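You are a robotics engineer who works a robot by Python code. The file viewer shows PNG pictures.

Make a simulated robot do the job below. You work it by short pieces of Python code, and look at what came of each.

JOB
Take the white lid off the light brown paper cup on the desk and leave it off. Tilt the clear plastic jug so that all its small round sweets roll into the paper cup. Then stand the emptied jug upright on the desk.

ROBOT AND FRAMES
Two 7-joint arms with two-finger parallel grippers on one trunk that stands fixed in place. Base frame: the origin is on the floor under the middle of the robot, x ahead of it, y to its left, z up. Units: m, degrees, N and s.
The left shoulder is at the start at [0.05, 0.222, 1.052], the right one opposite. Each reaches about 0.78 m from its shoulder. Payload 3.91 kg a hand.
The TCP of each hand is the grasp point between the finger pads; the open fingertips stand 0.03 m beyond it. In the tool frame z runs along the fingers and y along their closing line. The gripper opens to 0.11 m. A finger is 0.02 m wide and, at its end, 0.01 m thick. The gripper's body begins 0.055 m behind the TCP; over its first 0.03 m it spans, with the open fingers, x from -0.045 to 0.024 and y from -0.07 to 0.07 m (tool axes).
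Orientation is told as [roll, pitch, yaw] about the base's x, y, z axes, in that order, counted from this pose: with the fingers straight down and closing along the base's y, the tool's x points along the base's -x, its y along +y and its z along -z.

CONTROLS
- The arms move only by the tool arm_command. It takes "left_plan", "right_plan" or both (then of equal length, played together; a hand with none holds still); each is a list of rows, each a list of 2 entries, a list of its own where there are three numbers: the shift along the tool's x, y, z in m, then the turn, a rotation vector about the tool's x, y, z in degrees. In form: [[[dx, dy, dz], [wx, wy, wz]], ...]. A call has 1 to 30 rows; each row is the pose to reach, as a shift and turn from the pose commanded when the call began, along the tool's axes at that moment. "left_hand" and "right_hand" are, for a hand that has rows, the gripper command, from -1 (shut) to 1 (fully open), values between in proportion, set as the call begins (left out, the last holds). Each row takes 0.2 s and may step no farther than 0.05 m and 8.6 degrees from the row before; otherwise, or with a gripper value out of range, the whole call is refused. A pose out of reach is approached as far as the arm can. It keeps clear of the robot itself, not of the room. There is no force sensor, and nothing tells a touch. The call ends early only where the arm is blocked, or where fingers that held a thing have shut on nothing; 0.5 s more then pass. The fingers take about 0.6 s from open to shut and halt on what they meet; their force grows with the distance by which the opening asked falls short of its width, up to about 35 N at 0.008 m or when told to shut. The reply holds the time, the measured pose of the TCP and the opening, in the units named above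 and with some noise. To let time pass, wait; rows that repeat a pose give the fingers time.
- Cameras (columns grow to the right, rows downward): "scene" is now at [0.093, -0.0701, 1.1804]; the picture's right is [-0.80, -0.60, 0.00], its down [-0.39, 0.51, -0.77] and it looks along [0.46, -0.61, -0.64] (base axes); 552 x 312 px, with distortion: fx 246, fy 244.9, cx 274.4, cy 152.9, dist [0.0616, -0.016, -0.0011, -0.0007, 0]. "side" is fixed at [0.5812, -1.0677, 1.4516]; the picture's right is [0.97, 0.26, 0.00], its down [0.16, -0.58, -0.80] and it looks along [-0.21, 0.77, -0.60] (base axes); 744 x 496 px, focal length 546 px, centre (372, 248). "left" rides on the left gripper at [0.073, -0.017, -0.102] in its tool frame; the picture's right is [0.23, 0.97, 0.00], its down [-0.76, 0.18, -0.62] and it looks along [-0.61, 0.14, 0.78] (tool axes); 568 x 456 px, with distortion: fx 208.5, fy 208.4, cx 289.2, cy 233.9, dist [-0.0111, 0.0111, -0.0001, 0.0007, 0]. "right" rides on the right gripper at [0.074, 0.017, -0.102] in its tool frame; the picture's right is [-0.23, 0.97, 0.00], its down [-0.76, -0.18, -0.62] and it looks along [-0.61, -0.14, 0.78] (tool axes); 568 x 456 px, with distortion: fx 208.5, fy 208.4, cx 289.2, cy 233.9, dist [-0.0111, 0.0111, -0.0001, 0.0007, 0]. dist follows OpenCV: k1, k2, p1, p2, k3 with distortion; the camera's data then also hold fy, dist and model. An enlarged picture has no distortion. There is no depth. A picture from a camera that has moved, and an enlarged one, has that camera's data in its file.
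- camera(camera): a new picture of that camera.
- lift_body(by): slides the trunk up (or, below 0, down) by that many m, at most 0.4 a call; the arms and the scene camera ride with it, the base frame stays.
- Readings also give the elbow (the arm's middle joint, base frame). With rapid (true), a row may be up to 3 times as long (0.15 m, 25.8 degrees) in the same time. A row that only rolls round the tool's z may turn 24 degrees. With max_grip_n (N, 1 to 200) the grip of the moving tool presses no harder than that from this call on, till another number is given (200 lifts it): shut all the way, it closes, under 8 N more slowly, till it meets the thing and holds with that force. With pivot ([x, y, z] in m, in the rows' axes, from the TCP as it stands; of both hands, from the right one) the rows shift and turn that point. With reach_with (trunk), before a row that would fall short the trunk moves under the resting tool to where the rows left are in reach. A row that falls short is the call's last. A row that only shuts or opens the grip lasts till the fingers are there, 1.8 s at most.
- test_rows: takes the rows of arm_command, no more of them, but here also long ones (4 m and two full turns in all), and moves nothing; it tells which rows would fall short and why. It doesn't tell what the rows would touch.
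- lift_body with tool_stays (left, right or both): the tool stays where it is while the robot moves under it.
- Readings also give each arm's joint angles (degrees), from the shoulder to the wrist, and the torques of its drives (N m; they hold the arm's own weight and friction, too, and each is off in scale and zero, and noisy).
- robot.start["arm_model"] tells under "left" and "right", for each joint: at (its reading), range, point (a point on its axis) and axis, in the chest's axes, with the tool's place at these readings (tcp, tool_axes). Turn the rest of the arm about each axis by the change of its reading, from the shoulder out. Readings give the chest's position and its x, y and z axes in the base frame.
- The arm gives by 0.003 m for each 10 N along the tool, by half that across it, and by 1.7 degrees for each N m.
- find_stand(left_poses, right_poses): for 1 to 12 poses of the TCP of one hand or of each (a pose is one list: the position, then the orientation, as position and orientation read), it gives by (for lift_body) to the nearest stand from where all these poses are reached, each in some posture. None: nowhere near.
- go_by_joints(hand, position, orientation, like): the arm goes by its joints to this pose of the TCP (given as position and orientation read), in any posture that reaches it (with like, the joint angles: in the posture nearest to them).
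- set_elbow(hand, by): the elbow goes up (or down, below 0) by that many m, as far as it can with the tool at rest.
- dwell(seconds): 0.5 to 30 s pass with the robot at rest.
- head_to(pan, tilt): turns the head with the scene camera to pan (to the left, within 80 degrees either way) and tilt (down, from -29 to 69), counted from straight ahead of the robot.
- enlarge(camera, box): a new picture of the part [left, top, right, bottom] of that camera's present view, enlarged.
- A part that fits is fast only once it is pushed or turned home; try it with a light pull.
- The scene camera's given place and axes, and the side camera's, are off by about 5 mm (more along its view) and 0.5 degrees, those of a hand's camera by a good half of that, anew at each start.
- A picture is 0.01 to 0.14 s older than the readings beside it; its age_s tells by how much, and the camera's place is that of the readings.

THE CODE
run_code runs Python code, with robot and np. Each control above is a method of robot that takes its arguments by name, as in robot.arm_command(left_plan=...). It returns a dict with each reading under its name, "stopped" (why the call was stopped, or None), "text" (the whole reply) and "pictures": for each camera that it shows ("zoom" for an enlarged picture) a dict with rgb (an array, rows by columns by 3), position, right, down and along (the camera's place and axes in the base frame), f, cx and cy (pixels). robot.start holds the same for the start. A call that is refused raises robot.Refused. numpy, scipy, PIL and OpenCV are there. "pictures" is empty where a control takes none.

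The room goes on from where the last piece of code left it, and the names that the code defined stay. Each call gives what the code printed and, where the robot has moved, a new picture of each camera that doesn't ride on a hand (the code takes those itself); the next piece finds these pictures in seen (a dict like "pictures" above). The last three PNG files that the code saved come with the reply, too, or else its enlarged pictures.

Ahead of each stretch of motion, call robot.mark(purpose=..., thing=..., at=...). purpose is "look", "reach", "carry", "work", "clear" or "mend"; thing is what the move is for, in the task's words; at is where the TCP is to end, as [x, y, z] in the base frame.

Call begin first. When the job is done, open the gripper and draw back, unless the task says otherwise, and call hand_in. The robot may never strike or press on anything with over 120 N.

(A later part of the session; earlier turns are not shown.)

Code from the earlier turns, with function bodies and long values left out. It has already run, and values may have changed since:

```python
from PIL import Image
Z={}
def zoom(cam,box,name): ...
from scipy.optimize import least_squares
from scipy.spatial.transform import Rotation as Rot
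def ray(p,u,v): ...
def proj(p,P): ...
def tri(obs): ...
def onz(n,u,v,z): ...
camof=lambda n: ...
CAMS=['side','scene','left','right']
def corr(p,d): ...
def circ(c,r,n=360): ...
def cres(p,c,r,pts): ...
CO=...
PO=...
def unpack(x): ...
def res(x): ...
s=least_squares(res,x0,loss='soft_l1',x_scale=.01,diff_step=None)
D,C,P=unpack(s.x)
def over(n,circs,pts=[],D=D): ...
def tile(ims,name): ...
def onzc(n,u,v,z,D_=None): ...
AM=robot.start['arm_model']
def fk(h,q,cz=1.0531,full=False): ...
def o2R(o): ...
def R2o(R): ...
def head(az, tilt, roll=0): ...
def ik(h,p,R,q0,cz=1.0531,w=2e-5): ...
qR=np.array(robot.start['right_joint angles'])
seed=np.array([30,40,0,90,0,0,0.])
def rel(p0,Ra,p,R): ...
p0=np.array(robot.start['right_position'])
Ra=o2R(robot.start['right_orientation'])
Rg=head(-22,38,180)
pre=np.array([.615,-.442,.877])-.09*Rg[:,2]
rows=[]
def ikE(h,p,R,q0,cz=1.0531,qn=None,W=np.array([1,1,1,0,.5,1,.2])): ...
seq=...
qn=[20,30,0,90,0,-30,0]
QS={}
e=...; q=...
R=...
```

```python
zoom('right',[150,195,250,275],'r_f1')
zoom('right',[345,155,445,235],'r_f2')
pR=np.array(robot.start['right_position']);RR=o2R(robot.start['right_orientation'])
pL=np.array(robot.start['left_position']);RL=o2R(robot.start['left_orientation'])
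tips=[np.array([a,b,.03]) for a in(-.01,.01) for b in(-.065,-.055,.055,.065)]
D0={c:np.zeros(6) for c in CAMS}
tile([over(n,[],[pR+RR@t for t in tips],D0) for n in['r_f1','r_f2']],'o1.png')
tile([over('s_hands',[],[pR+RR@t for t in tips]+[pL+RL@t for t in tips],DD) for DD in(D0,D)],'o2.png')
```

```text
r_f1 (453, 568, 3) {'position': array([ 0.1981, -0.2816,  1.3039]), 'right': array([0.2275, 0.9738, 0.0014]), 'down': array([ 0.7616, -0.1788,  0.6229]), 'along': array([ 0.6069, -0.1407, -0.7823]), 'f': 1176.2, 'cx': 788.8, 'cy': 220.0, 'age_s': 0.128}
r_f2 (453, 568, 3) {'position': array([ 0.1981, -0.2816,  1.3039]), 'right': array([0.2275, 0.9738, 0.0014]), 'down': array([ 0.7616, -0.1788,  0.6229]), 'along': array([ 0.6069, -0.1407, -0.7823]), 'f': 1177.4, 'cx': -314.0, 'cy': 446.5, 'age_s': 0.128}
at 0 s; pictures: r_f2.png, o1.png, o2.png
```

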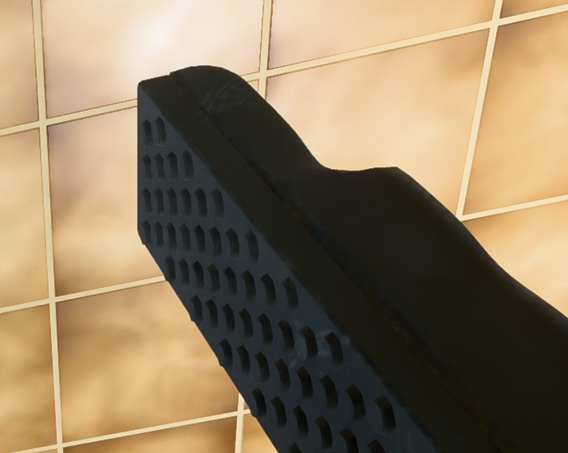

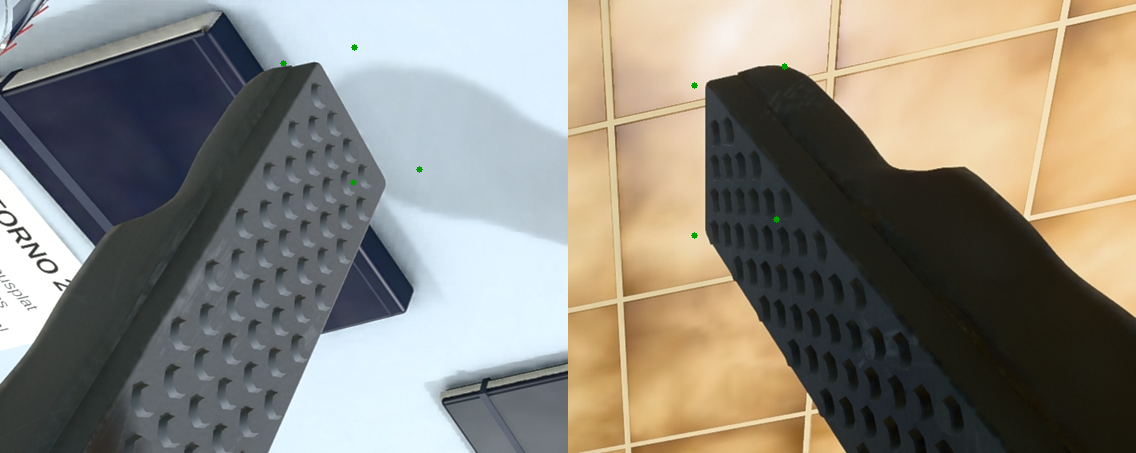

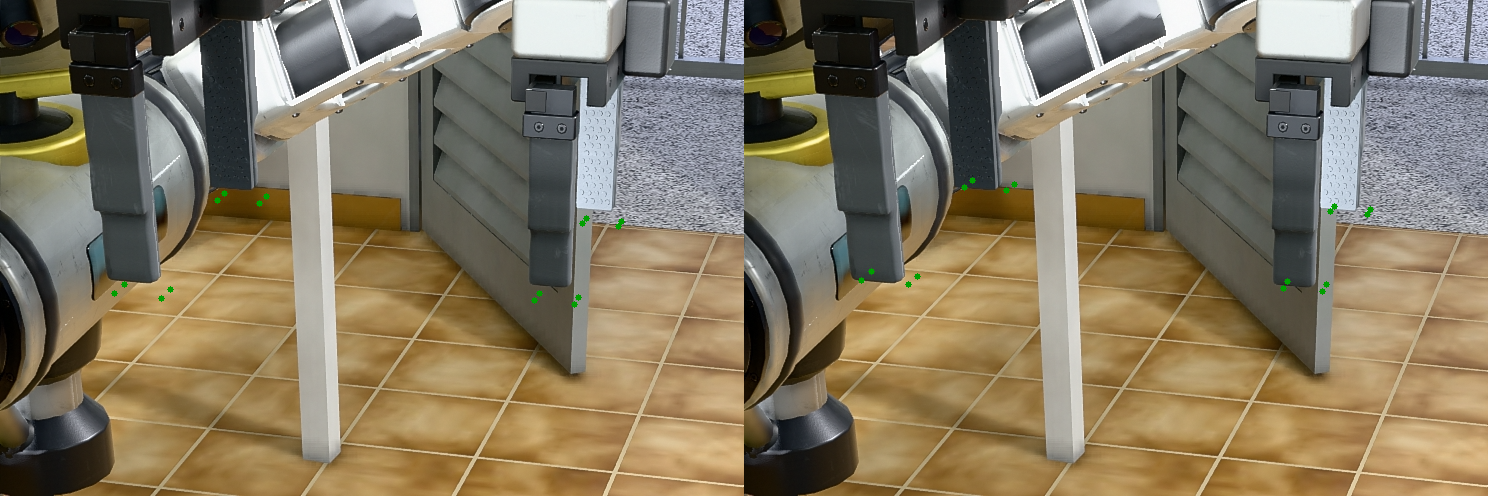

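```python
KN=[('r_f1',pR+RR@[.01,-.055,.03],(318,61),5),('r_f1',pR+RR@[-.01,-.055,.03],(387,184),5),('r_f2',pR+RR@[.01,.055,.03],(138,81),5),('r_f2',pR+RR@[-.01,.055,.03],(138,235),5),
('s_hands',pR+RR@[0,-.064,.03],(132,283),2.5),('s_hands',pR+RR@[-.01,.055,.03],(252,190),2.5),('s_hands',pL+RL@[0,-.064,.03],(550,286.5),2.5),('s_hands',pL+RL@[-.01,.055,.03],(612,209),2.5)]
def corr(p,d):   # offsets in the camera's own axes
    A=np.stack([p['right'],p['down'],p['along']],1)
    q=dict(p);R=Rot.from_rotvec(A@d[3:]).as_matrix()
    q['position']=p['position']+A@d[:3]
    for k in['right','down','along']:q[k]=R@p[k]
    return q
def res2(x):
    D,C,P=unpack(x);r=list(res(x))
    for n,X,uv,sg in KN:r+=list((proj(corr(Z[n],D[camof(n)]),X)[0]-uv)/sg)
    return np.array(r)
x1=s.x.copy();x1[:24]=0
s=least_squares(res2,x1,loss='soft_l1',x_scale=.01)
D,C,P=unpack(s.x);print(s.cost,len(s.fun));print(D);print(s.x[24:37]);print(P);print(s.fun[-16:])
sd=np.sqrt(np.diag(np.linalg.inv(s.jac.T@s.jac)));print(sd[24:37])
```

```text
34.69650666548805 236
{'side': array([ 0.0009,  0.0027,  0.002 , -0.0036,  0.0008,  0.0042]), 'scene': array([ 0.0006, -0.0009, -0.0047,  0.0028, -0.0004, -0.    ]), 'left': array([-0.0002,  0.0026, -0.001 , -0.001 , -0.004 , -0.0065]), 'right': array([ 0.0016, -0.0018,  0.0076,  0.001 , -0.0008,  0.0046])}
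[ 0.6302 -0.4466  0.7438  0.8512  0.8744  0.0302  0.0466  0.0396  0.3207
 -0.6723  0.8824  0.0513  0.0453]
{'fold': array([ 0.7036, -0.4045,  0.7541]), 'fold2': array([ 0.7192, -0.6446,  0.7515]), 'book': array([ 0.4228, -0.6378,  0.7658]), 'book3': array([ 0.4322, -0.782 ,  0.7642]), 'book2': array([ 0.6285, -0.6209,  0.7652]), 'h_ua': array([ 0.3052, -0.6233,  0.8672]), 'h_lb': array([ 0.2958, -0.5905,  0.7903]), 'h_ub': array([ 0.2959, -0.5904,  0.861 ]), 'h_la': array([ 0.3099, -0.6307,  0.7862])}
[ 0.1416 -0.7964  0.5782  0.003  -0.2243 -0.1963 -0.2434  0.7616 -0.2193
 -1.1802  0.1659 -0.4413 -0.1702  0.0942  0.5121  1.2362]
[0.0017 0.0014 0.0022 0.0017 0.0016 0.0006 0.0004 0.0002 0.0014 0.0019
 0.0017 0.0003 0.0005]
at 0 s; pictures: none, as the robot has not moved
```

```python
CUP=np.array([.6302,-.4466]);ZD=.7438
AZ=-22;hd=np.array([np.cos(np.radians(AZ)),np.sin(np.radians(AZ)),0])
Rg=head(AZ,35);pg=np.r_[CUP,.8815]-.011*hd;pre=pg-.07*Rg[:,2]
q,e=ikE('right',pre,Rg,QS['pre']);print(pg,pre,q.round(),e,R2o(Rg))
L=lambda a:[float(v) for v in a]
robot.mark(purpose='reach',thing='white lid',at=L(pg))
r=robot.go_by_joints(hand='right',position=L(pre),orientation=L(R2o(Rg)),like=L(q));print(r['text'])
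def snap(c,name):
    p=robot.camera(camera=c)['pictures'][c];Z[name]=p;Image.fromarray(p['rgb']).save(name+'.png');return p
snap('right','r_pre')
tile([over('r_pre',[C[k] for k in('lidtop','skirtlo','cupbot')],[],D)],'o1.png')
```

```text
[ 0.62   -0.4425  0.8815] [ 0.5828 -0.4274  0.9388] [ 52.  36. -10.  83.  25. -98.  21.] 1.5343277449167877e-07 [  0. -35. -22.]
time: 5.2
left_position: [0.3962, -0.0757, 1.1302]
left_orientation: [-0.1, -0.1, 0.0]
left_grip_width: 0.11
left_joint angles: [117.2, -6.9, -71.9, 59.1, -72.5, 115.1, -105.7]
left_joint torques: [11.82, 4.83, 5.4, -2.9, -0.02, 0.05, -0.06]
left_elbow: [0.3085, 0.1672, 1.1928]
right_position: [0.5835, -0.4279, 0.9392]
right_orientation: [-0.1, -35.1, -21.8]
right_grip_width: 0.1099
right_joint angles: [58.1, 48.8, -29.8, 83.4, 41.2, -90.7, 32.1]
right_joint torques: [17.46, 3.82, 2.64, 3.53, -0.33, 0.46, 0.0]
right_elbow: [0.2314, -0.4406, 0.9602]
trunk travel left (down, up): [-0.294, 0.188]
chest position: [-0.0, -0.0, 1.0536]
chest axes: [[1.0, 0.0, 0.0], [0.0, 1.0, 0.0], [0.0, 0.0, 1.0]]
head pan, tilt: [-52.9, 39.7]
at 5 s; pictures: scene, side, r_pre.png, o1.png
```

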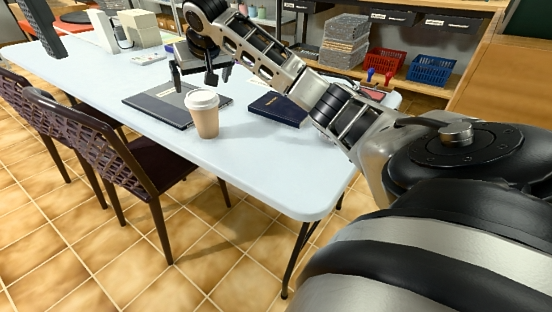

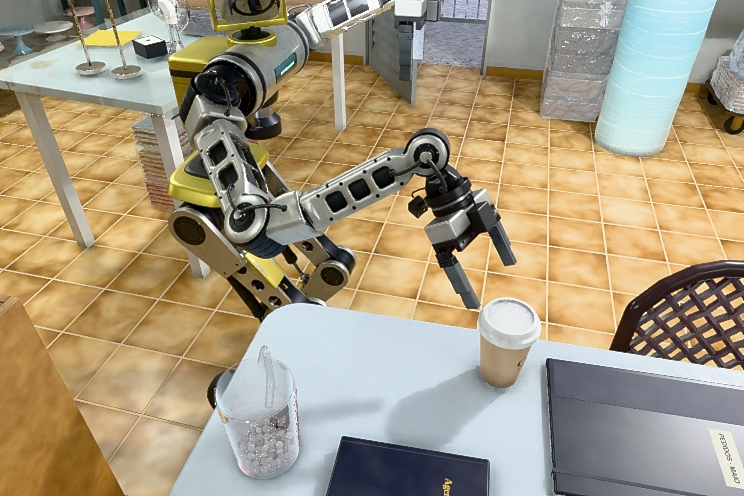

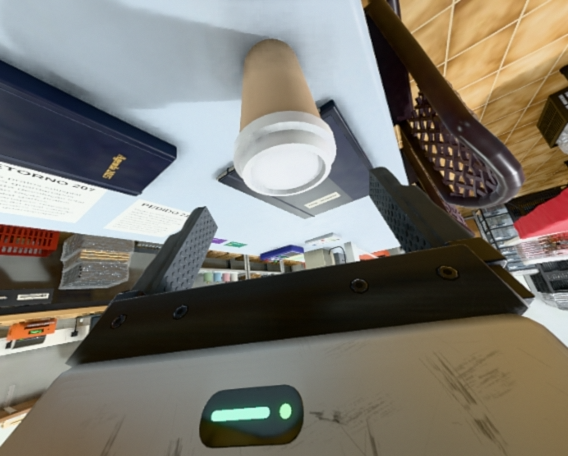

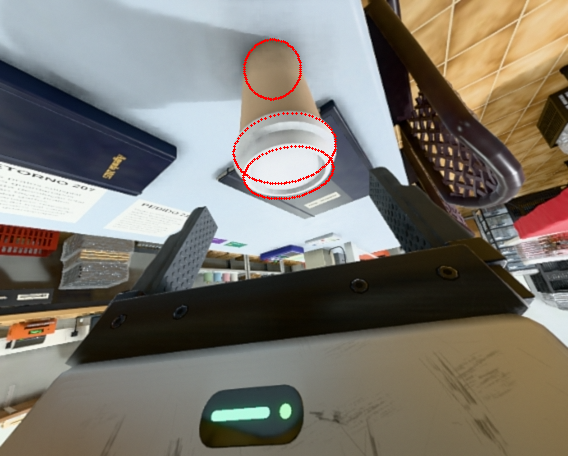

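```python
zoom('right',[180,30,380,205],'r_cup2')
zoom('side',[400,180,570,400],'s_pre')
```

```text
r_cup2 (453, 568, 3) {'position': array([ 0.479 , -0.3671,  0.981 ]), 'right': array([0.5357, 0.8345, 0.1287]), 'down': array([ 0.1814, -0.2626,  0.9477]), 'along': array([ 0.8247, -0.4843, -0.2921]), 'f': 539.4, 'cx': 308.2, 'cy': 527.8, 'age_s': 0.131}
s_pre (496, 744, 3) {'position': array([ 0.5812, -1.0677,  1.4516]), 'right': array([0.966 , 0.2585, 0.    ]), 'down': array([ 0.1556, -0.5815, -0.7985]), 'along': array([-0.2064,  0.7713, -0.602 ]), 'f': 1231.5, 'cx': 117.2, 'cy': 153.3, 'age_s': 0.115}
at 5 s; pictures: r_cup2.png, s_pre.png
```

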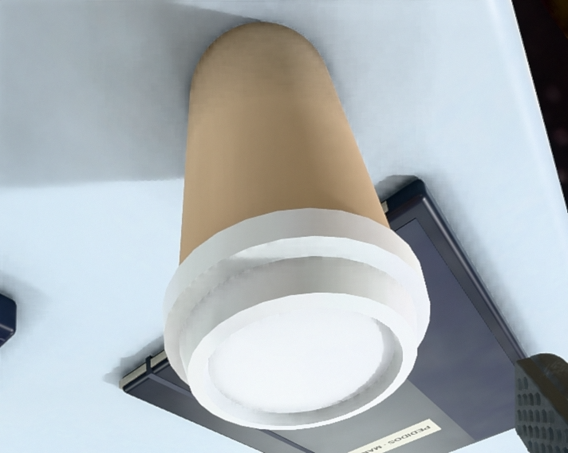

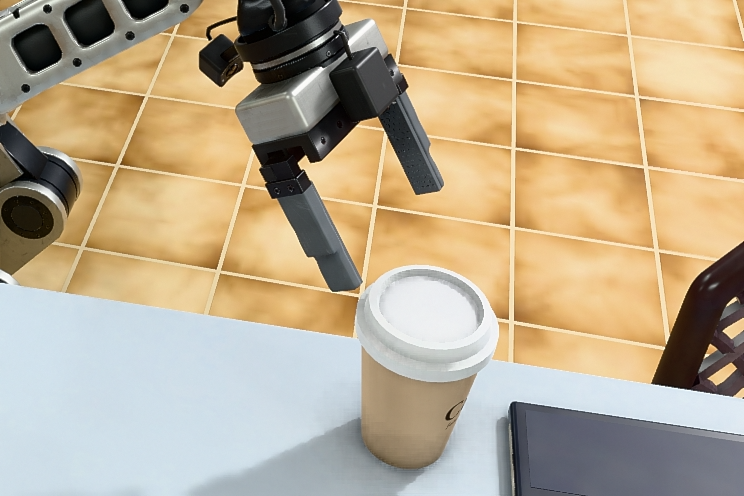

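```python
CO['lidtop']['r_cup2']=[(188,378),(200,342),(235,314),(280,297),(325,292),(370,300),(403,320),(416,348),(407,380),(375,407),(330,424),(280,430),(235,423),(202,405)]
CO['skirtlo']['r_cup2']=[(170,283),(190,256),(220,232),(260,215),(310,208),(355,213),(392,230),(416,257)]
CO['cupbot']['r_cup2']=[(194,75),(208,48),(235,28),(265,22),(295,30),(318,50)]
PO['fold'].append(('r_cup2',420,180));PO['fold2'].append(('r_cup2',120,387))
p1=np.array(r['right_position']);R1=o2R(r['right_orientation'])
KN+=[('s_pre',p1+R1@[.01,.055,.03],(416,196),2),('s_pre',p1+R1@[-.01,.055,.03],(440,191),2)]
s=least_squares(res2,s.x,loss='soft_l1',x_scale=.01)
D,C,P=unpack(s.x);print(s.cost,len(s.fun));print(D);print(s.x[24:37]);print(P);print(s.fun[-20:])
sd=np.sqrt(np.diag(np.linalg.inv(s.jac.T@s.jac)));print(sd[24:37])
cx,cy=s.x[24:26]
f=least_squares(lambda x:cres(corr(Z['r_cup2'],D['right']),(cx,cy,x[0]),x[1],[(185,290),(225,259),(270,241),(315,236),(360,241),(400,257),(430,305),(165,335)]),[.861,.046]);print('skirt top',f.x)
tile([over('r_cup2',[C[k] for k in('lidtop','skirtlo','cupbot')]+[((cx,cy,f.x[0]),f.x[1])],[],D)],'o1.png')
```

```text
42.3847727889554 272
{'side': array([ 0.0017,  0.0059, -0.0015, -0.0024, -0.0005,  0.006 ]), 'scene': array([ 0.0005, -0.0001, -0.0056,  0.    ,  0.0009,  0.0006]), 'left': array([ 0.    ,  0.0024, -0.0003, -0.0008, -0.0028, -0.004 ]), 'right': array([ 0.0016, -0.0012,  0.0075,  0.0044, -0.0009,  0.0067])}
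[ 0.631  -0.4473  0.7397  0.8478  0.871   0.0302  0.0467  0.0398  0.3197
 -0.6739  0.8794  0.0515  0.0456]
{'fold': array([ 0.7029, -0.4042,  0.748 ]), 'fold2': array([ 0.7214, -0.6485,  0.7446]), 'book': array([ 0.4222, -0.6392,  0.7619]), 'book3': array([ 0.4315, -0.7842,  0.7598]), 'book2': array([ 0.6291, -0.6223,  0.761 ]), 'h_ua': array([ 0.3042, -0.6246,  0.8642]), 'h_lb': array([ 0.2946, -0.5916,  0.7868]), 'h_ub': array([ 0.2948, -0.5915,  0.858 ]), 'h_la': array([ 0.3086, -0.632 ,  0.7826])}
[ 0.1536 -0.7021  0.5969  0.1055 -0.5884 -0.5137 -0.487   0.4545  0.1182
 -2.0119  0.2423 -0.9761 -0.4648 -0.6977  0.1431  0.6553  0.0158 -0.1764
  0.2681  0.2486]
[0.0006 0.0005 0.0011 0.0008 0.0006 0.0005 0.0004 0.0002 0.0007 0.001
 0.001  0.0002 0.0004]
skirt top [0.8577 0.0466]
at 5 s; pictures: o1.png
```

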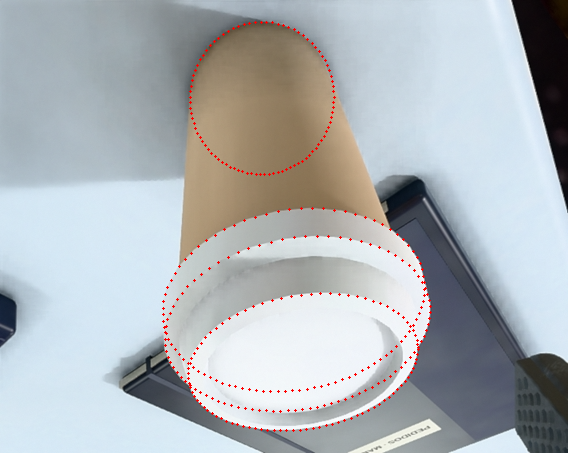

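```python
from scipy.spatial.transform import Slerp
CUP=np.array([.631,-.4473]);ZD=.7397
cmd=[pre.copy(),Rg.copy()];last=r
def show(r):
    print({k:r[k] for k in['time','stopped','right_position','right_orientation','right_grip_width','right_joint angles','right_joint torques','right_elbow','chest position']})
def rows_of(poses):return [rel(cmd[0],cmd[1],np.array(p),R) for p,R in poses]
def play(poses,**kw):
    global last
    last=robot.arm_command(right_plan=rows_of(poses),**kw)
    cmd[0],cmd[1]=np.array(poses[-1][0]),poses[-1][1]
    show(last)
    if last['stopped'] or 'short' in last['text']:print(last['text'])
    print('err',np.array(last['right_position'])-cmd[0],Rot.from_matrix(o2R(last['right_orientation'])@cmd[1].T).as_rotvec(degrees=True))
    return last
ease=lambda u:u*u*(3-2*u)
def line(p,R,n,p0=None,Ra=None):
    p0=cmd[0] if p0 is None else p0;Ra=cmd[1] if Ra is None else Ra
    S=Slerp([0,1],Rot.from_matrix([Ra,R]))
    return [(p0+(np.array(p)-p0)*ease(u),S(ease(u)).as_matrix()) for u in np.linspace(0,1,n+1)[1:]]
pg=np.r_[CUP,.878]-.0105*hd
print(robot.test_rows(right_plan=rows_of(line(pg,Rg,6)+line(pg+[0,0,.05],Rg,4,pg)))['text'])
robot.mark(purpose='reach',thing='white lid',at=L(pg))
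play(line(pg,Rg,6))
zoom('right',[150,60,420,300],'r_g1')
zoom('side',[430,220,580,400],'s_g1')
```

```text
every row is in reach
{'time': 6.8, 'stopped': None, 'right_position': [0.6198, -0.4431, 0.8774], 'right_orientation': [-0.2, -35.0, -22.1], 'right_grip_width': 0.1099, 'right_joint angles': [56.8, 43.7, -31.9, 69.8, 37.5, -79.2, 28.0], 'right_joint torques': [18.46, 4.68, 2.62, 4.73, -0.33, 0.6, -0.01], 'right_elbow': [0.2451, -0.4177, 0.9452], 'chest position': [-0.0, -0.0, 1.0536]}
err [-0.0015  0.0003 -0.0006] [-0.1518  0.0615 -0.2147]
r_g1 (453, 568, 3) {'position': array([ 0.5178, -0.3822,  0.9192]), 'right': array([0.539 , 0.8327, 0.1273]), 'down': array([ 0.1811, -0.2622,  0.9479]), 'along': array([ 0.8227, -0.4879, -0.2921]), 'f': 392.5, 'cx': 292.2, 'cy': 328.0, 'age_s': 0.131}
s_g1 (496, 744, 3) {'position': array([ 0.5812, -1.0677,  1.4516]), 'right': array([0.966 , 0.2585, 0.    ]), 'down': array([ 0.1556, -0.5815, -0.7985]), 'along': array([-0.2064,  0.7713, -0.602 ]), 'f': 1505.2, 'cx': 5.5, 'cy': 77.2, 'age_s': 0.115}
at 7 s; pictures: scene, side, r_g1.png, s_g1.png
```

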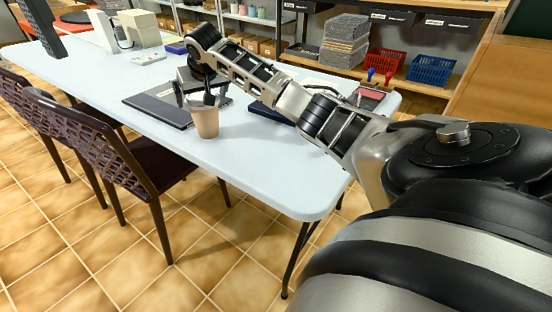

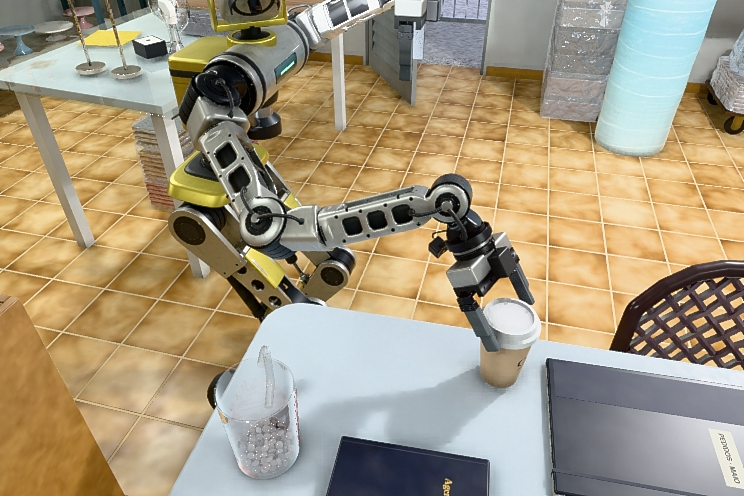

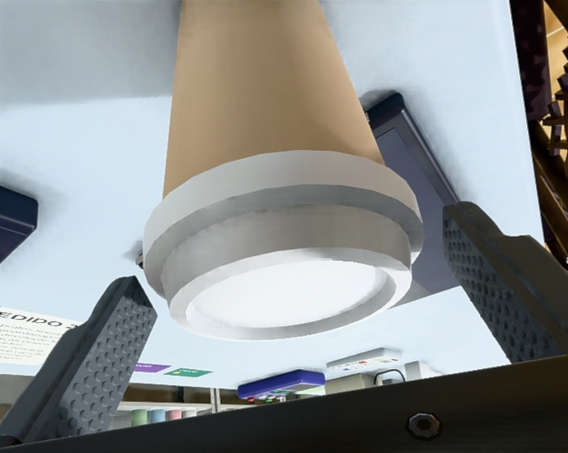

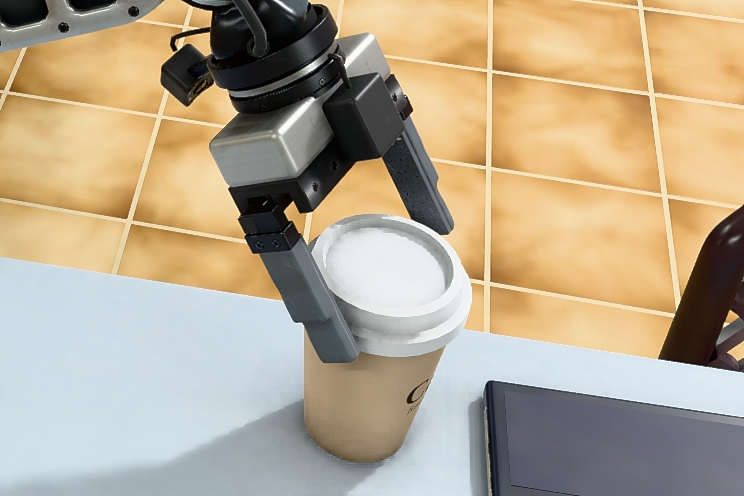

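```python
r=play([(pg,Rg)],right_hand=-1,max_grip_n=12)
if .086<r['right_grip_width']<.098:
    robot.mark(purpose='work',thing='white lid',at=L(pg+[0,0,.02]))
    play(line(pg+[0,0,.02],Rg,5))
zoom('right',[150,0,420,300],'r_g2')
zoom('side',[430,220,580,400],'s_g2')
zoom('scene',[165,65,245,150],'c_g2')
```

```text
{'time': 8.7, 'stopped': None, 'right_position': [0.6213, -0.443, 0.8788], 'right_orientation': [-0.1, -34.9, -22.0], 'right_grip_width': 0.0905, 'right_joint angles': [57.0, 43.7, -31.9, 69.8, 37.5, -79.3, 28.0], 'right_joint torques': [18.11, 4.94, 2.66, 4.66, -0.28, 0.54, -0.02], 'right_elbow': [0.2464, -0.4229, 0.9444], 'chest position': [-0.0, -0.0, 1.0536]}
err [0.     0.0004 0.0008] [-0.0385  0.1234 -0.0573]
{'time': 10.0, 'stopped': None, 'right_position': [0.6199, -0.4438, 0.8981], 'right_orientation': [-0.1, -34.9, -22.0], 'right_grip_width': 0.0905, 'right_joint angles': [60.0, 44.3, -33.5, 69.6, 38.9, -81.1, 27.9], 'right_joint torques': [18.61, 4.01, 2.74, 4.51, -0.26, 0.52, -0.02], 'right_elbow': [0.2526, -0.4219, 0.9572], 'chest position': [0.0002, 0.0002, 1.0532]}
err [-0.0014 -0.0004  0.0001] [-0.0385  0.1234 -0.0573]
r_g2 (453, 568, 3) {'position': array([ 0.5166, -0.3819,  0.9404]), 'right': array([0.5392, 0.8324, 0.128 ]), 'down': array([ 0.1817, -0.2633,  0.9475]), 'along': array([ 0.8223, -0.4876, -0.2931]), 'f': 315.4, 'cx': 290.6, 'cy': 352.5, 'age_s': 0.104}
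s_g2 (496, 744, 3) {'position': array([ 0.5812, -1.0677,  1.4516]), 'right': array([0.966 , 0.2585, 0.    ]), 'down': array([ 0.1556, -0.5815, -0.7985]), 'along': array([-0.2064,  0.7713, -0.602 ]), 'f': 1505.2, 'cx': 5.5, 'cy': 77.2, 'age_s': 0.122}
c_g2 (315, 552, 3) {'position': array([ 0.0931, -0.0701,  1.1812]), 'right': array([-0.7973, -0.6035,  0.    ]), 'down': array([-0.3858,  0.5097, -0.769 ]), 'along': array([ 0.4641, -0.6132, -0.6392]), 'f': 914.3, 'cx': 530.8, 'cy': 324.8, 'age_s': 0.117}
at 10 s; pictures: scene, side, r_g2.png, s_g2.png, c_g2.png
```

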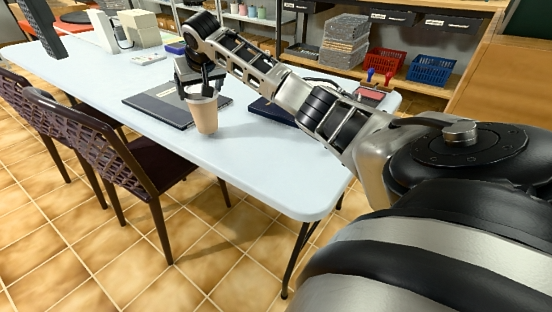

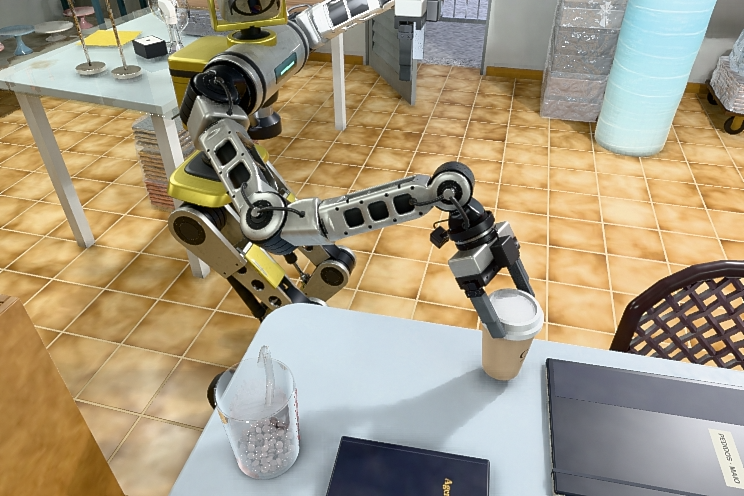

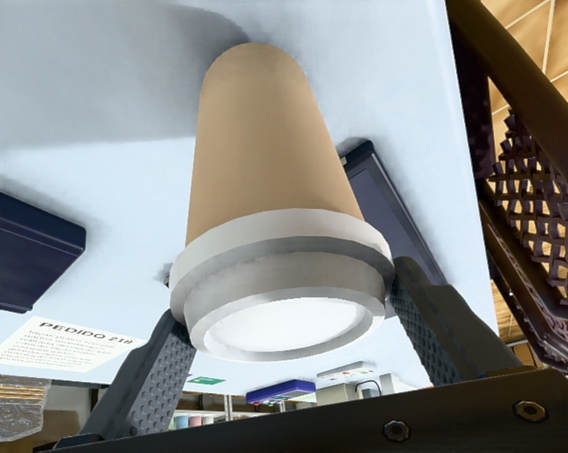

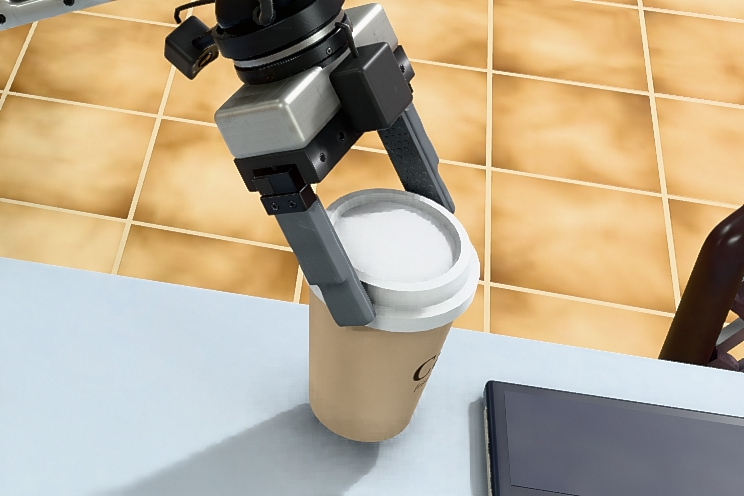

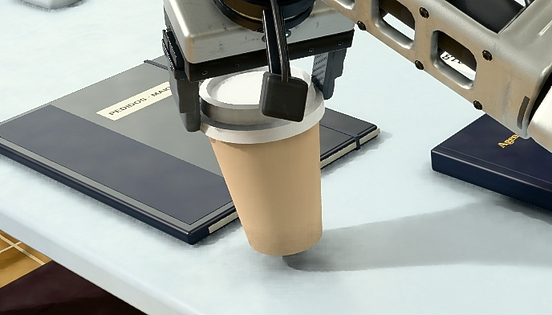

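```python
cL=[np.array(last['left_position']),o2R(last['left_orientation'])]
qLn=np.array(last['left_joint angles']);qRn=np.array(last['right_joint angles'])
uvz=lambda az:np.array([np.cos(np.radians(az)),np.sin(np.radians(az)),0])
cupT=Rg.T@(np.r_[CUP,ZD]-pg)   # cup bottom centre in the right tool frame
print(cupT)
M=np.array([.52,-.22,.80]);Rm=head(-5,35);pm=M-Rm@cupT
print(pm,ikE('right',pm,Rm,qRn),ikE('right',pm+[0,0,.05],Rm,qRn))
for az,t in[(-45,90),(-60,90),(-75,90),(-60,80),(-75,75)]:
    Rl=head(az,t);pl=M+[0,0,.052]-.013*Rl[:,2];plp=pl-.07*Rl[:,2]
    path=line(plp,Rl,20,*cL)+line(pl,Rl,5,plp,Rl);q=qLn.copy()
    print(az,t,pl)
    for i,(p,R) in enumerate(path):
        q,e=ikE('left',p,R,q)
        if i%6==0:print('  ',i,q.round(),round(e,4),fk('left',q,full=True)[2][3])
    print(robot.test_rows(left_plan=[rel(*cL,p,R) for p,R in path],right_plan=rows_of(line(pm,Rm,20)+[(pm,Rm)]*5))['text'])
```

```text
[ 0.0707 -0.      0.1193]
[ 0.5095 -0.2191  0.9383] (array([  60.1653,   42.7858,  -43.9112,  113.7524,   46.4937, -101.2772,
         52.272 ]), np.float64(8.803897882741243e-07)) (array([  67.9293,   41.1887,  -42.955 ,  111.4853,   51.2705, -106.7248,
         51.5057]), np.float64(1.1677959852106995e-06))
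-45 90 [ 0.5108 -0.2108  0.852 ]
   0 [ 117.   -6.  -72.   60.  -73.  114. -106.] 0.0 [0.3092 0.1697 1.191 ]
   6 [ 103.    2.  -72.   91.  -99.   96. -102.] 0.0 [0.3384 0.2117 1.1284]
   12 [  78.   10.  -88.  111. -163.   69.  -97.] 0.0 [0.3402 0.2521 0.9912]
   18 [ 115.  -23. -137.  100. -164.   66.  -36.] 0.0722 [0.2993 0.0934 1.1542]
   24 [ 107.  -23. -135.   80. -164.   51.  -48.] 0.0739 [0.311  0.0928 1.117 ]
left hand would fall short: row 14, 15, 16, 17, 18, 19, 20, 21, 22, 23, 24, 25 (row 14: joint 5 at its end (1 is at the shoulder); short by 0.008 m and 3.0 degrees; another posture of the arm reaches the last pose; with reach_with the robot looks for a place from which the rows are in reach)
-60 90 [ 0.5135 -0.2087  0.852 ]
   0 [ 117.   -6.  -72.   60.  -73.  114. -106.] 0.0 [0.3093 0.17   1.1909]
   6 [ 101.    4.  -70.   91.  -99.   94. -106.] 0.0 [0.3408 0.224  1.1192]
   12 [  69.   16.  -78.  110. -155.   54. -116.] 0.0 [0.3233 0.286  0.9521]
   18 [  38.   12.  -63.   91. -159.   10. -162.] 0.0 [0.2393 0.2657 0.8268]
   24 [  45.   -0.  -66.   72. -156.    4. -164.] 0.0 [0.2673 0.2017 0.8498]
every row is in reach
-75 90 [ 0.5166 -0.2074  0.852 ]
   0 [ 117.   -6.  -72.   60.  -73.  114. -106.] 0.0 [0.3094 0.1702 1.1907]
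   6 [ 100.    6.  -69.   91.  -97.   92. -111.] 0.0 [0.3425 0.2336 1.1103]
   12 [  62.   18.  -67.  105. -136.   44. -144.] 0.0 [0.3077 0.2969 0.9227]
   18 [  67.   17.  -95.   79. -142.  -17. -149.] 0.0 [0.3169 0.2881 0.9375]
   24 [  67.    2.  -96.   61. -146.  -20. -143.] 0.0 [0.3244 0.2121 0.9367]
every row is in reach
-60 80 [ 0.5136 -0.2089  0.8543]
   0 [ 117.   -6.  -72.   60.  -73.  114. -106.] 0.0 [0.3092 0.1697 1.1909]
   6 [ 103.    3.  -70.   88.  -96.   95. -109.] 0.0 [0.3393 0.2177 1.1255]
   12 [  73.   14.  -75.  108. -143.   60. -123.] 0.0 [0.3316 0.2748 0.9701]
   18 [  53.   16.  -75.   96. -164.   22. -140.] 0.0 [0.2866 0.2835 0.8822]
   24 [  55.    2.  -76.   76. -160.   15. -146.] 0.0 [0.2984 0.215  0.8882]
every row is in reach
-75 75 [ 0.5168 -0.2079  0.8554]
   0 [ 117.   -6.  -72.   60.  -73.  114. -106.] 0.0 [0.3093 0.1698 1.1909]
   6 [ 102.    4.  -69.   86.  -93.   94. -115.] 0.0 [0.3403 0.2222 1.1216]
   12 [  70.   15.  -67.  101. -124.   57. -148.] 0.0 [0.3272 0.2793 0.9591]
   18 [  88.   15. -111.   85. -122.   -8. -149.] 0.0 [0.342  0.2796 1.0339]
   24 [  85.    0. -114.   67. -129.  -12. -139.] 0.0 [0.3457 0.2041 1.0187]
every row is in reach
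at 10 s; pictures: scene, side
```

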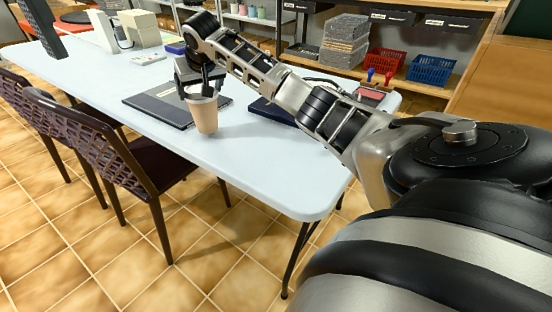

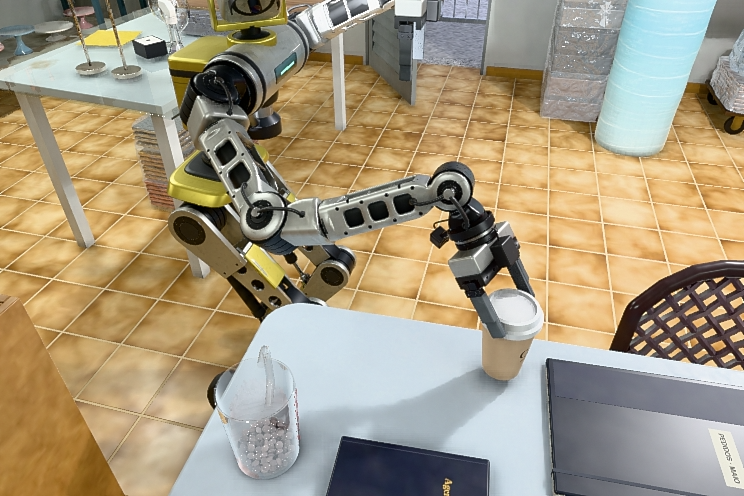

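```python
M=np.array([.52,-.22,.795]);Rm=Rg.copy();pm=M-Rm@cupT
Rl=head(-72,90);pl=M+[0,0,.046]-.013*Rl[:,2];plp=pl-.075*Rl[:,2]
lp=line(plp,Rl,20,*cL);rp=line(pm,Rm,20)
t=robot.test_rows(left_plan=[rel(*cL,p,R) for p,R in lp+line(pl,Rl,5,plp,Rl)+[(pl,Rl)]*3],right_plan=rows_of(rp+[(pm,Rm)]*5+line(pm+[0,0,.05],Rm,3,pm,Rm)))['text'];print(t)
def play2(lp,rp=None,**kw):
    global last
    a=dict(left_plan=[rel(*cL,np.array(p),R) for p,R in lp])
    if rp is not None:a['right_plan']=rows_of(rp)
    last=robot.arm_command(**a,**kw)
    cL[0],cL[1]=np.array(lp[-1][0]),lp[-1][1]
    if rp is not None:cmd[0],cmd[1]=np.array(rp[-1][0]),rp[-1][1]
    print(last['text'])
    print('errL',np.array(last['left_position'])-cL[0],Rot.from_matrix(o2R(last['left_orientation'])@cL[1].T).as_rotvec(degrees=True),'errR',np.array(last['right_position'])-cmd[0])
    return last
if t.startswith('every'):
    robot.mark(purpose='carry',thing='paper cup with its lid, to the left hand',at=L(pm))
    play2(lp,rp)
    snap('left','l_m1');zoom('side',[290,70,510,260],'s_m1')
    def cupc(B):return [(B,.0302),(B+[0,0,.1081],.0467),(B+[0,0,.1313],.0398)]
    tile([over('l_m1',cupc(M),[],D)],'o1.png')
```

```text
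every row is in reach
time: 14.5
left_position: [0.493, -0.1355, 0.8411]
left_orientation: [8.7, -89.9, -80.6]
left_grip_width: 0.11
left_joint angles: [58.7, 17.4, -86.4, 80.6, -153.1, -12.4, -146.3]
left_joint torques: [12.95, 0.01, 6.73, 0.76, 0.02, -0.89, 0.0]
left_elbow: [0.2956, 0.2914, 0.9033]
right_position: [0.5101, -0.2164, 0.9346]
right_orientation: [-0.3, -35.1, -22.0]
right_grip_width: 0.0905
right_joint angles: [63.1, 37.3, -48.4, 111.1, 39.2, -111.0, 68.1]
right_joint torques: [15.92, 0.53, 3.3, 1.67, -0.46, 0.23, -0.02]
right_elbow: [0.2741, -0.3944, 0.9511]
left joints allow a turn about the tool's z of: [30.0, -350.0]
right joints allow a turn about the tool's z of: [110.0, -260.0]
trunk travel left (down, up): [-0.294, 0.188]
chest position: [-0.0008, 0.0001, 1.0518]
chest axes: [[1.0, 0.0, -0.0001], [0.0, 1.0, 0.0], [0.0001, 0.0, 1.0]]
head pan, tilt: [-52.9, 39.7]
errL [0.0002 0.0008 0.0001] [0.0987 0.0162 0.1   ] errR [-0.0002 -0.0003  0.0013]
s_m1 (496, 744, 3) {'position': array([ 0.5812, -1.0677,  1.4516]), 'right': array([0.966 , 0.2585, 0.    ]), 'down': array([ 0.1556, -0.5815, -0.7985]), 'along': array([-0.2064,  0.7713, -0.602 ]), 'f': 1425.9, 'cx': 298.9, 'cy': 464.7, 'age_s': 0.105}
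at 14 s; pictures: scene, side, l_m1.png, s_m1.png, o1.png
```

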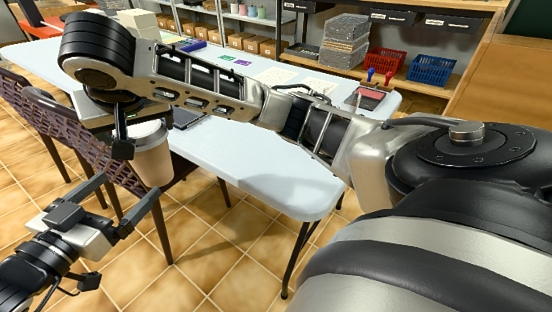

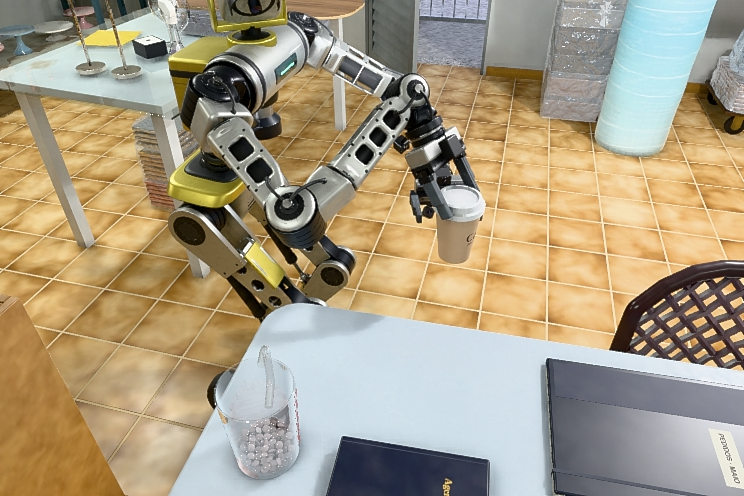

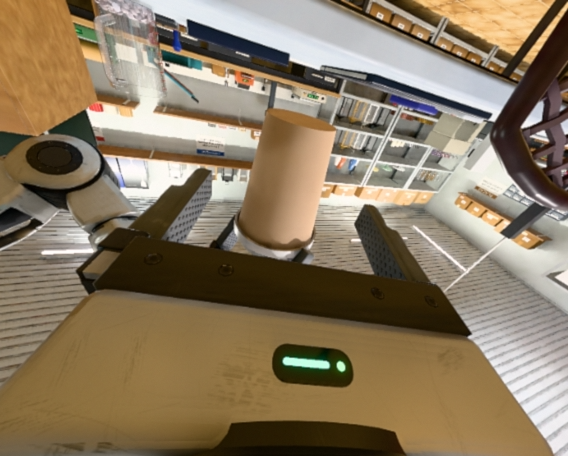

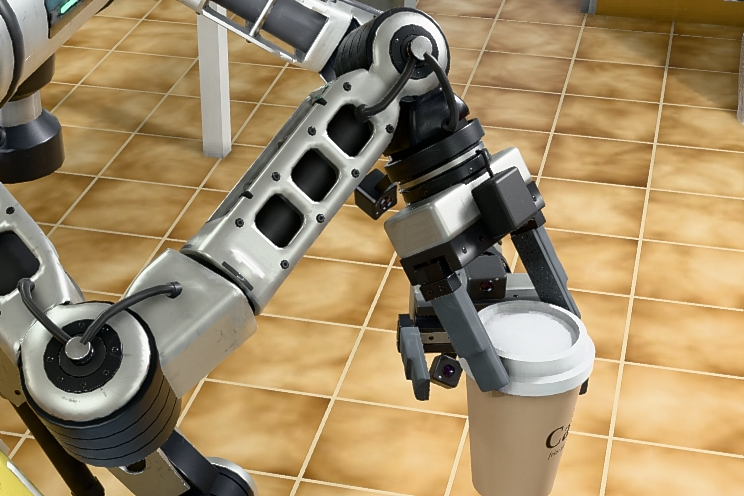

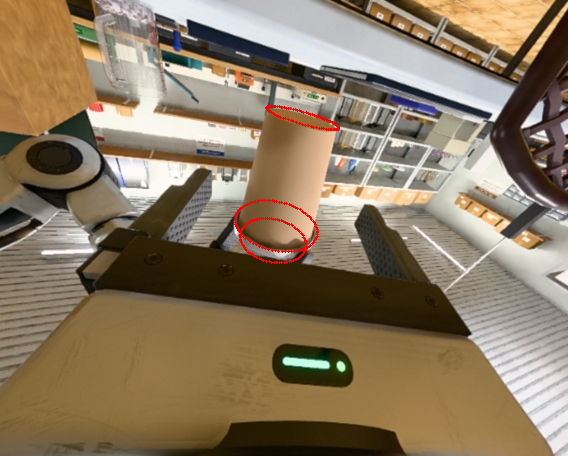

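```python
zoom('left',[170,90,410,270],'l_m2')
zoom('left',[70,0,210,115],'l_jug')
zoom('side',[405,165,515,275],'s_m2')
pLm=np.array(last['left_position']);RLm=o2R(last['left_orientation'])
tile([over('l_m2',cupc(M),[pLm+RLm@t for t in tips],D),over('s_m2',cupc(M),[pLm+RLm@t for t in tips],D)],'o1.png')
tile([over('l_jug',[C['jugrim'],C['jugbot']],[P[k] for k in P if k[0]=='h'],D)],'o2.png')
Image.fromarray(Z['l_jug']['rgb'][::-1,::-1]).resize((1136,906),Image.LANCZOS).save('o3.png')
```

```text
l_m2 (453, 568, 3) {'position': array([ 0.4441, -0.0438,  0.766 ]), 'right': array([ 0.9256,  0.3033, -0.226 ]), 'down': array([-0.0245,  0.6443,  0.7645]), 'along': array([ 0.3774, -0.7021,  0.6038]), 'f': 492.1, 'cx': 282.4, 'cy': 354.1, 'age_s': 0.112}
l_jug (453, 568, 3) {'position': array([ 0.4441, -0.0438,  0.766 ]), 'right': array([ 0.9256,  0.3033, -0.226 ]), 'down': array([-0.0245,  0.6443,  0.7645]), 'along': array([ 0.3774, -0.7021,  0.6038]), 'f': 825.8, 'cx': 872.5, 'cy': 921.5, 'age_s': 0.112}
s_m2 (496, 744, 3) {'position': array([ 0.5812, -1.0677,  1.4516]), 'right': array([0.966 , 0.2585, 0.    ]), 'down': array([ 0.1556, -0.5815, -0.7985]), 'along': array([-0.2064,  0.7713, -0.602 ]), 'f': 2463.0, 'cx': -24.8, 'cy': 374.3, 'age_s': 0.105}
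at 14 s; pictures: o1.png, o2.png, o3.png
```

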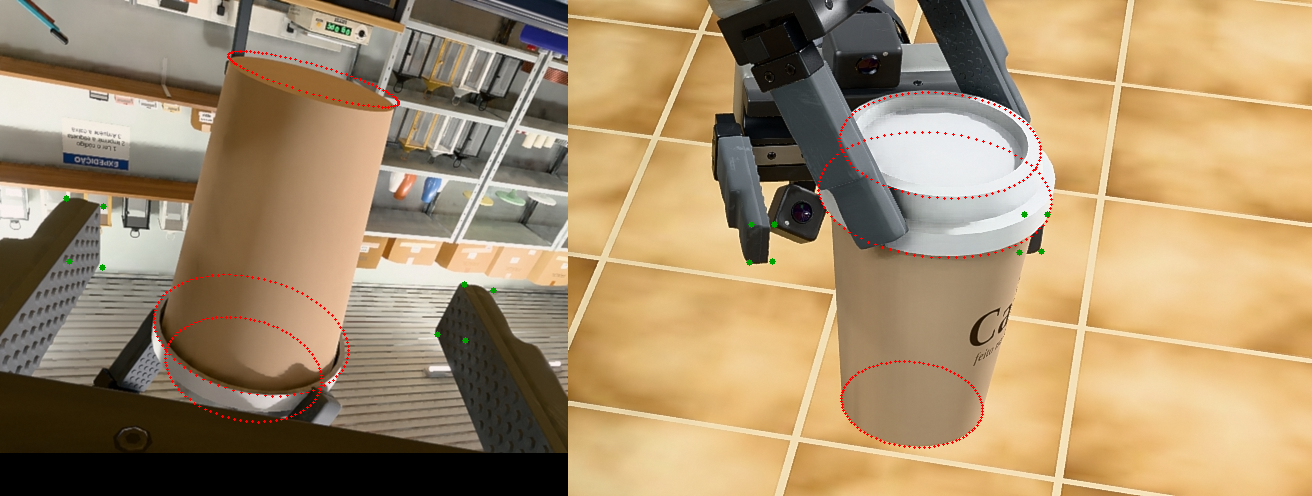

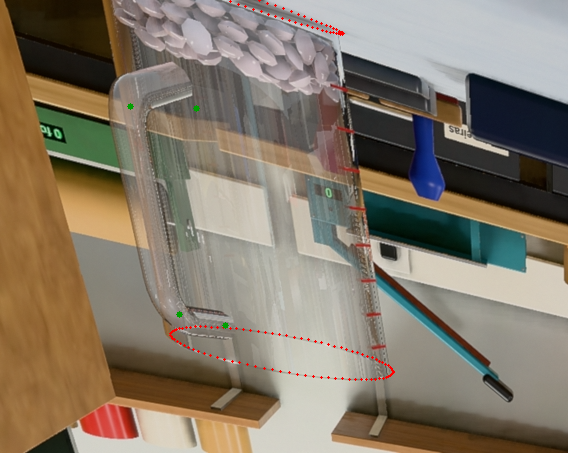

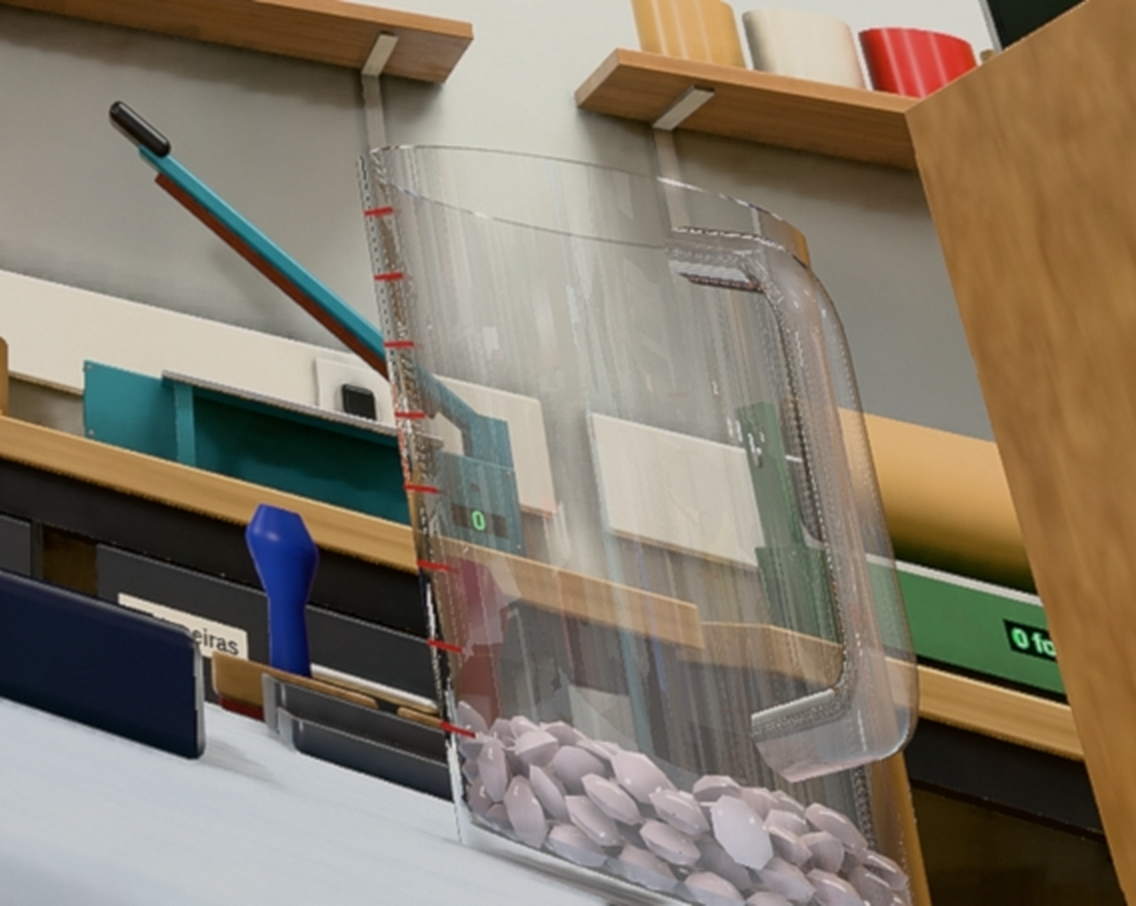

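```python
pl2=pl-.0008*Rl[:,1]
robot.mark(purpose='reach',thing='paper cup',at=L(pl2))
play2(line(pl2,Rl,6))
r=play2([(pl2,Rl)],left_hand=-1,max_grip_n=14)
zoom('side',[405,165,515,275],'s_m3')
if .060<r['left_grip_width']<.08:
    robot.mark(purpose='work',thing='white lid',at=L(pm+[0,0,.028]))
    play(line(pm+[0,0,.028],Rm,8),max_grip_n=16)
zoom('side',[405,155,515,275],'s_m4')
zoom('right',[150,0,420,300],'r_m4')
```

```text
Traceback (most recent call last):
  File "code21", line 4, in <module>
    play2(line(pl2,Rl,6))
    ~~~~~^^^^^^^^^^^^^^^^
  File "code19", line 10, in play2
    last=robot.arm_command(**a,**kw)
Refused: row 1 steps farther than a row can; nothing moved
at 14 s; pictures: scene, side
```

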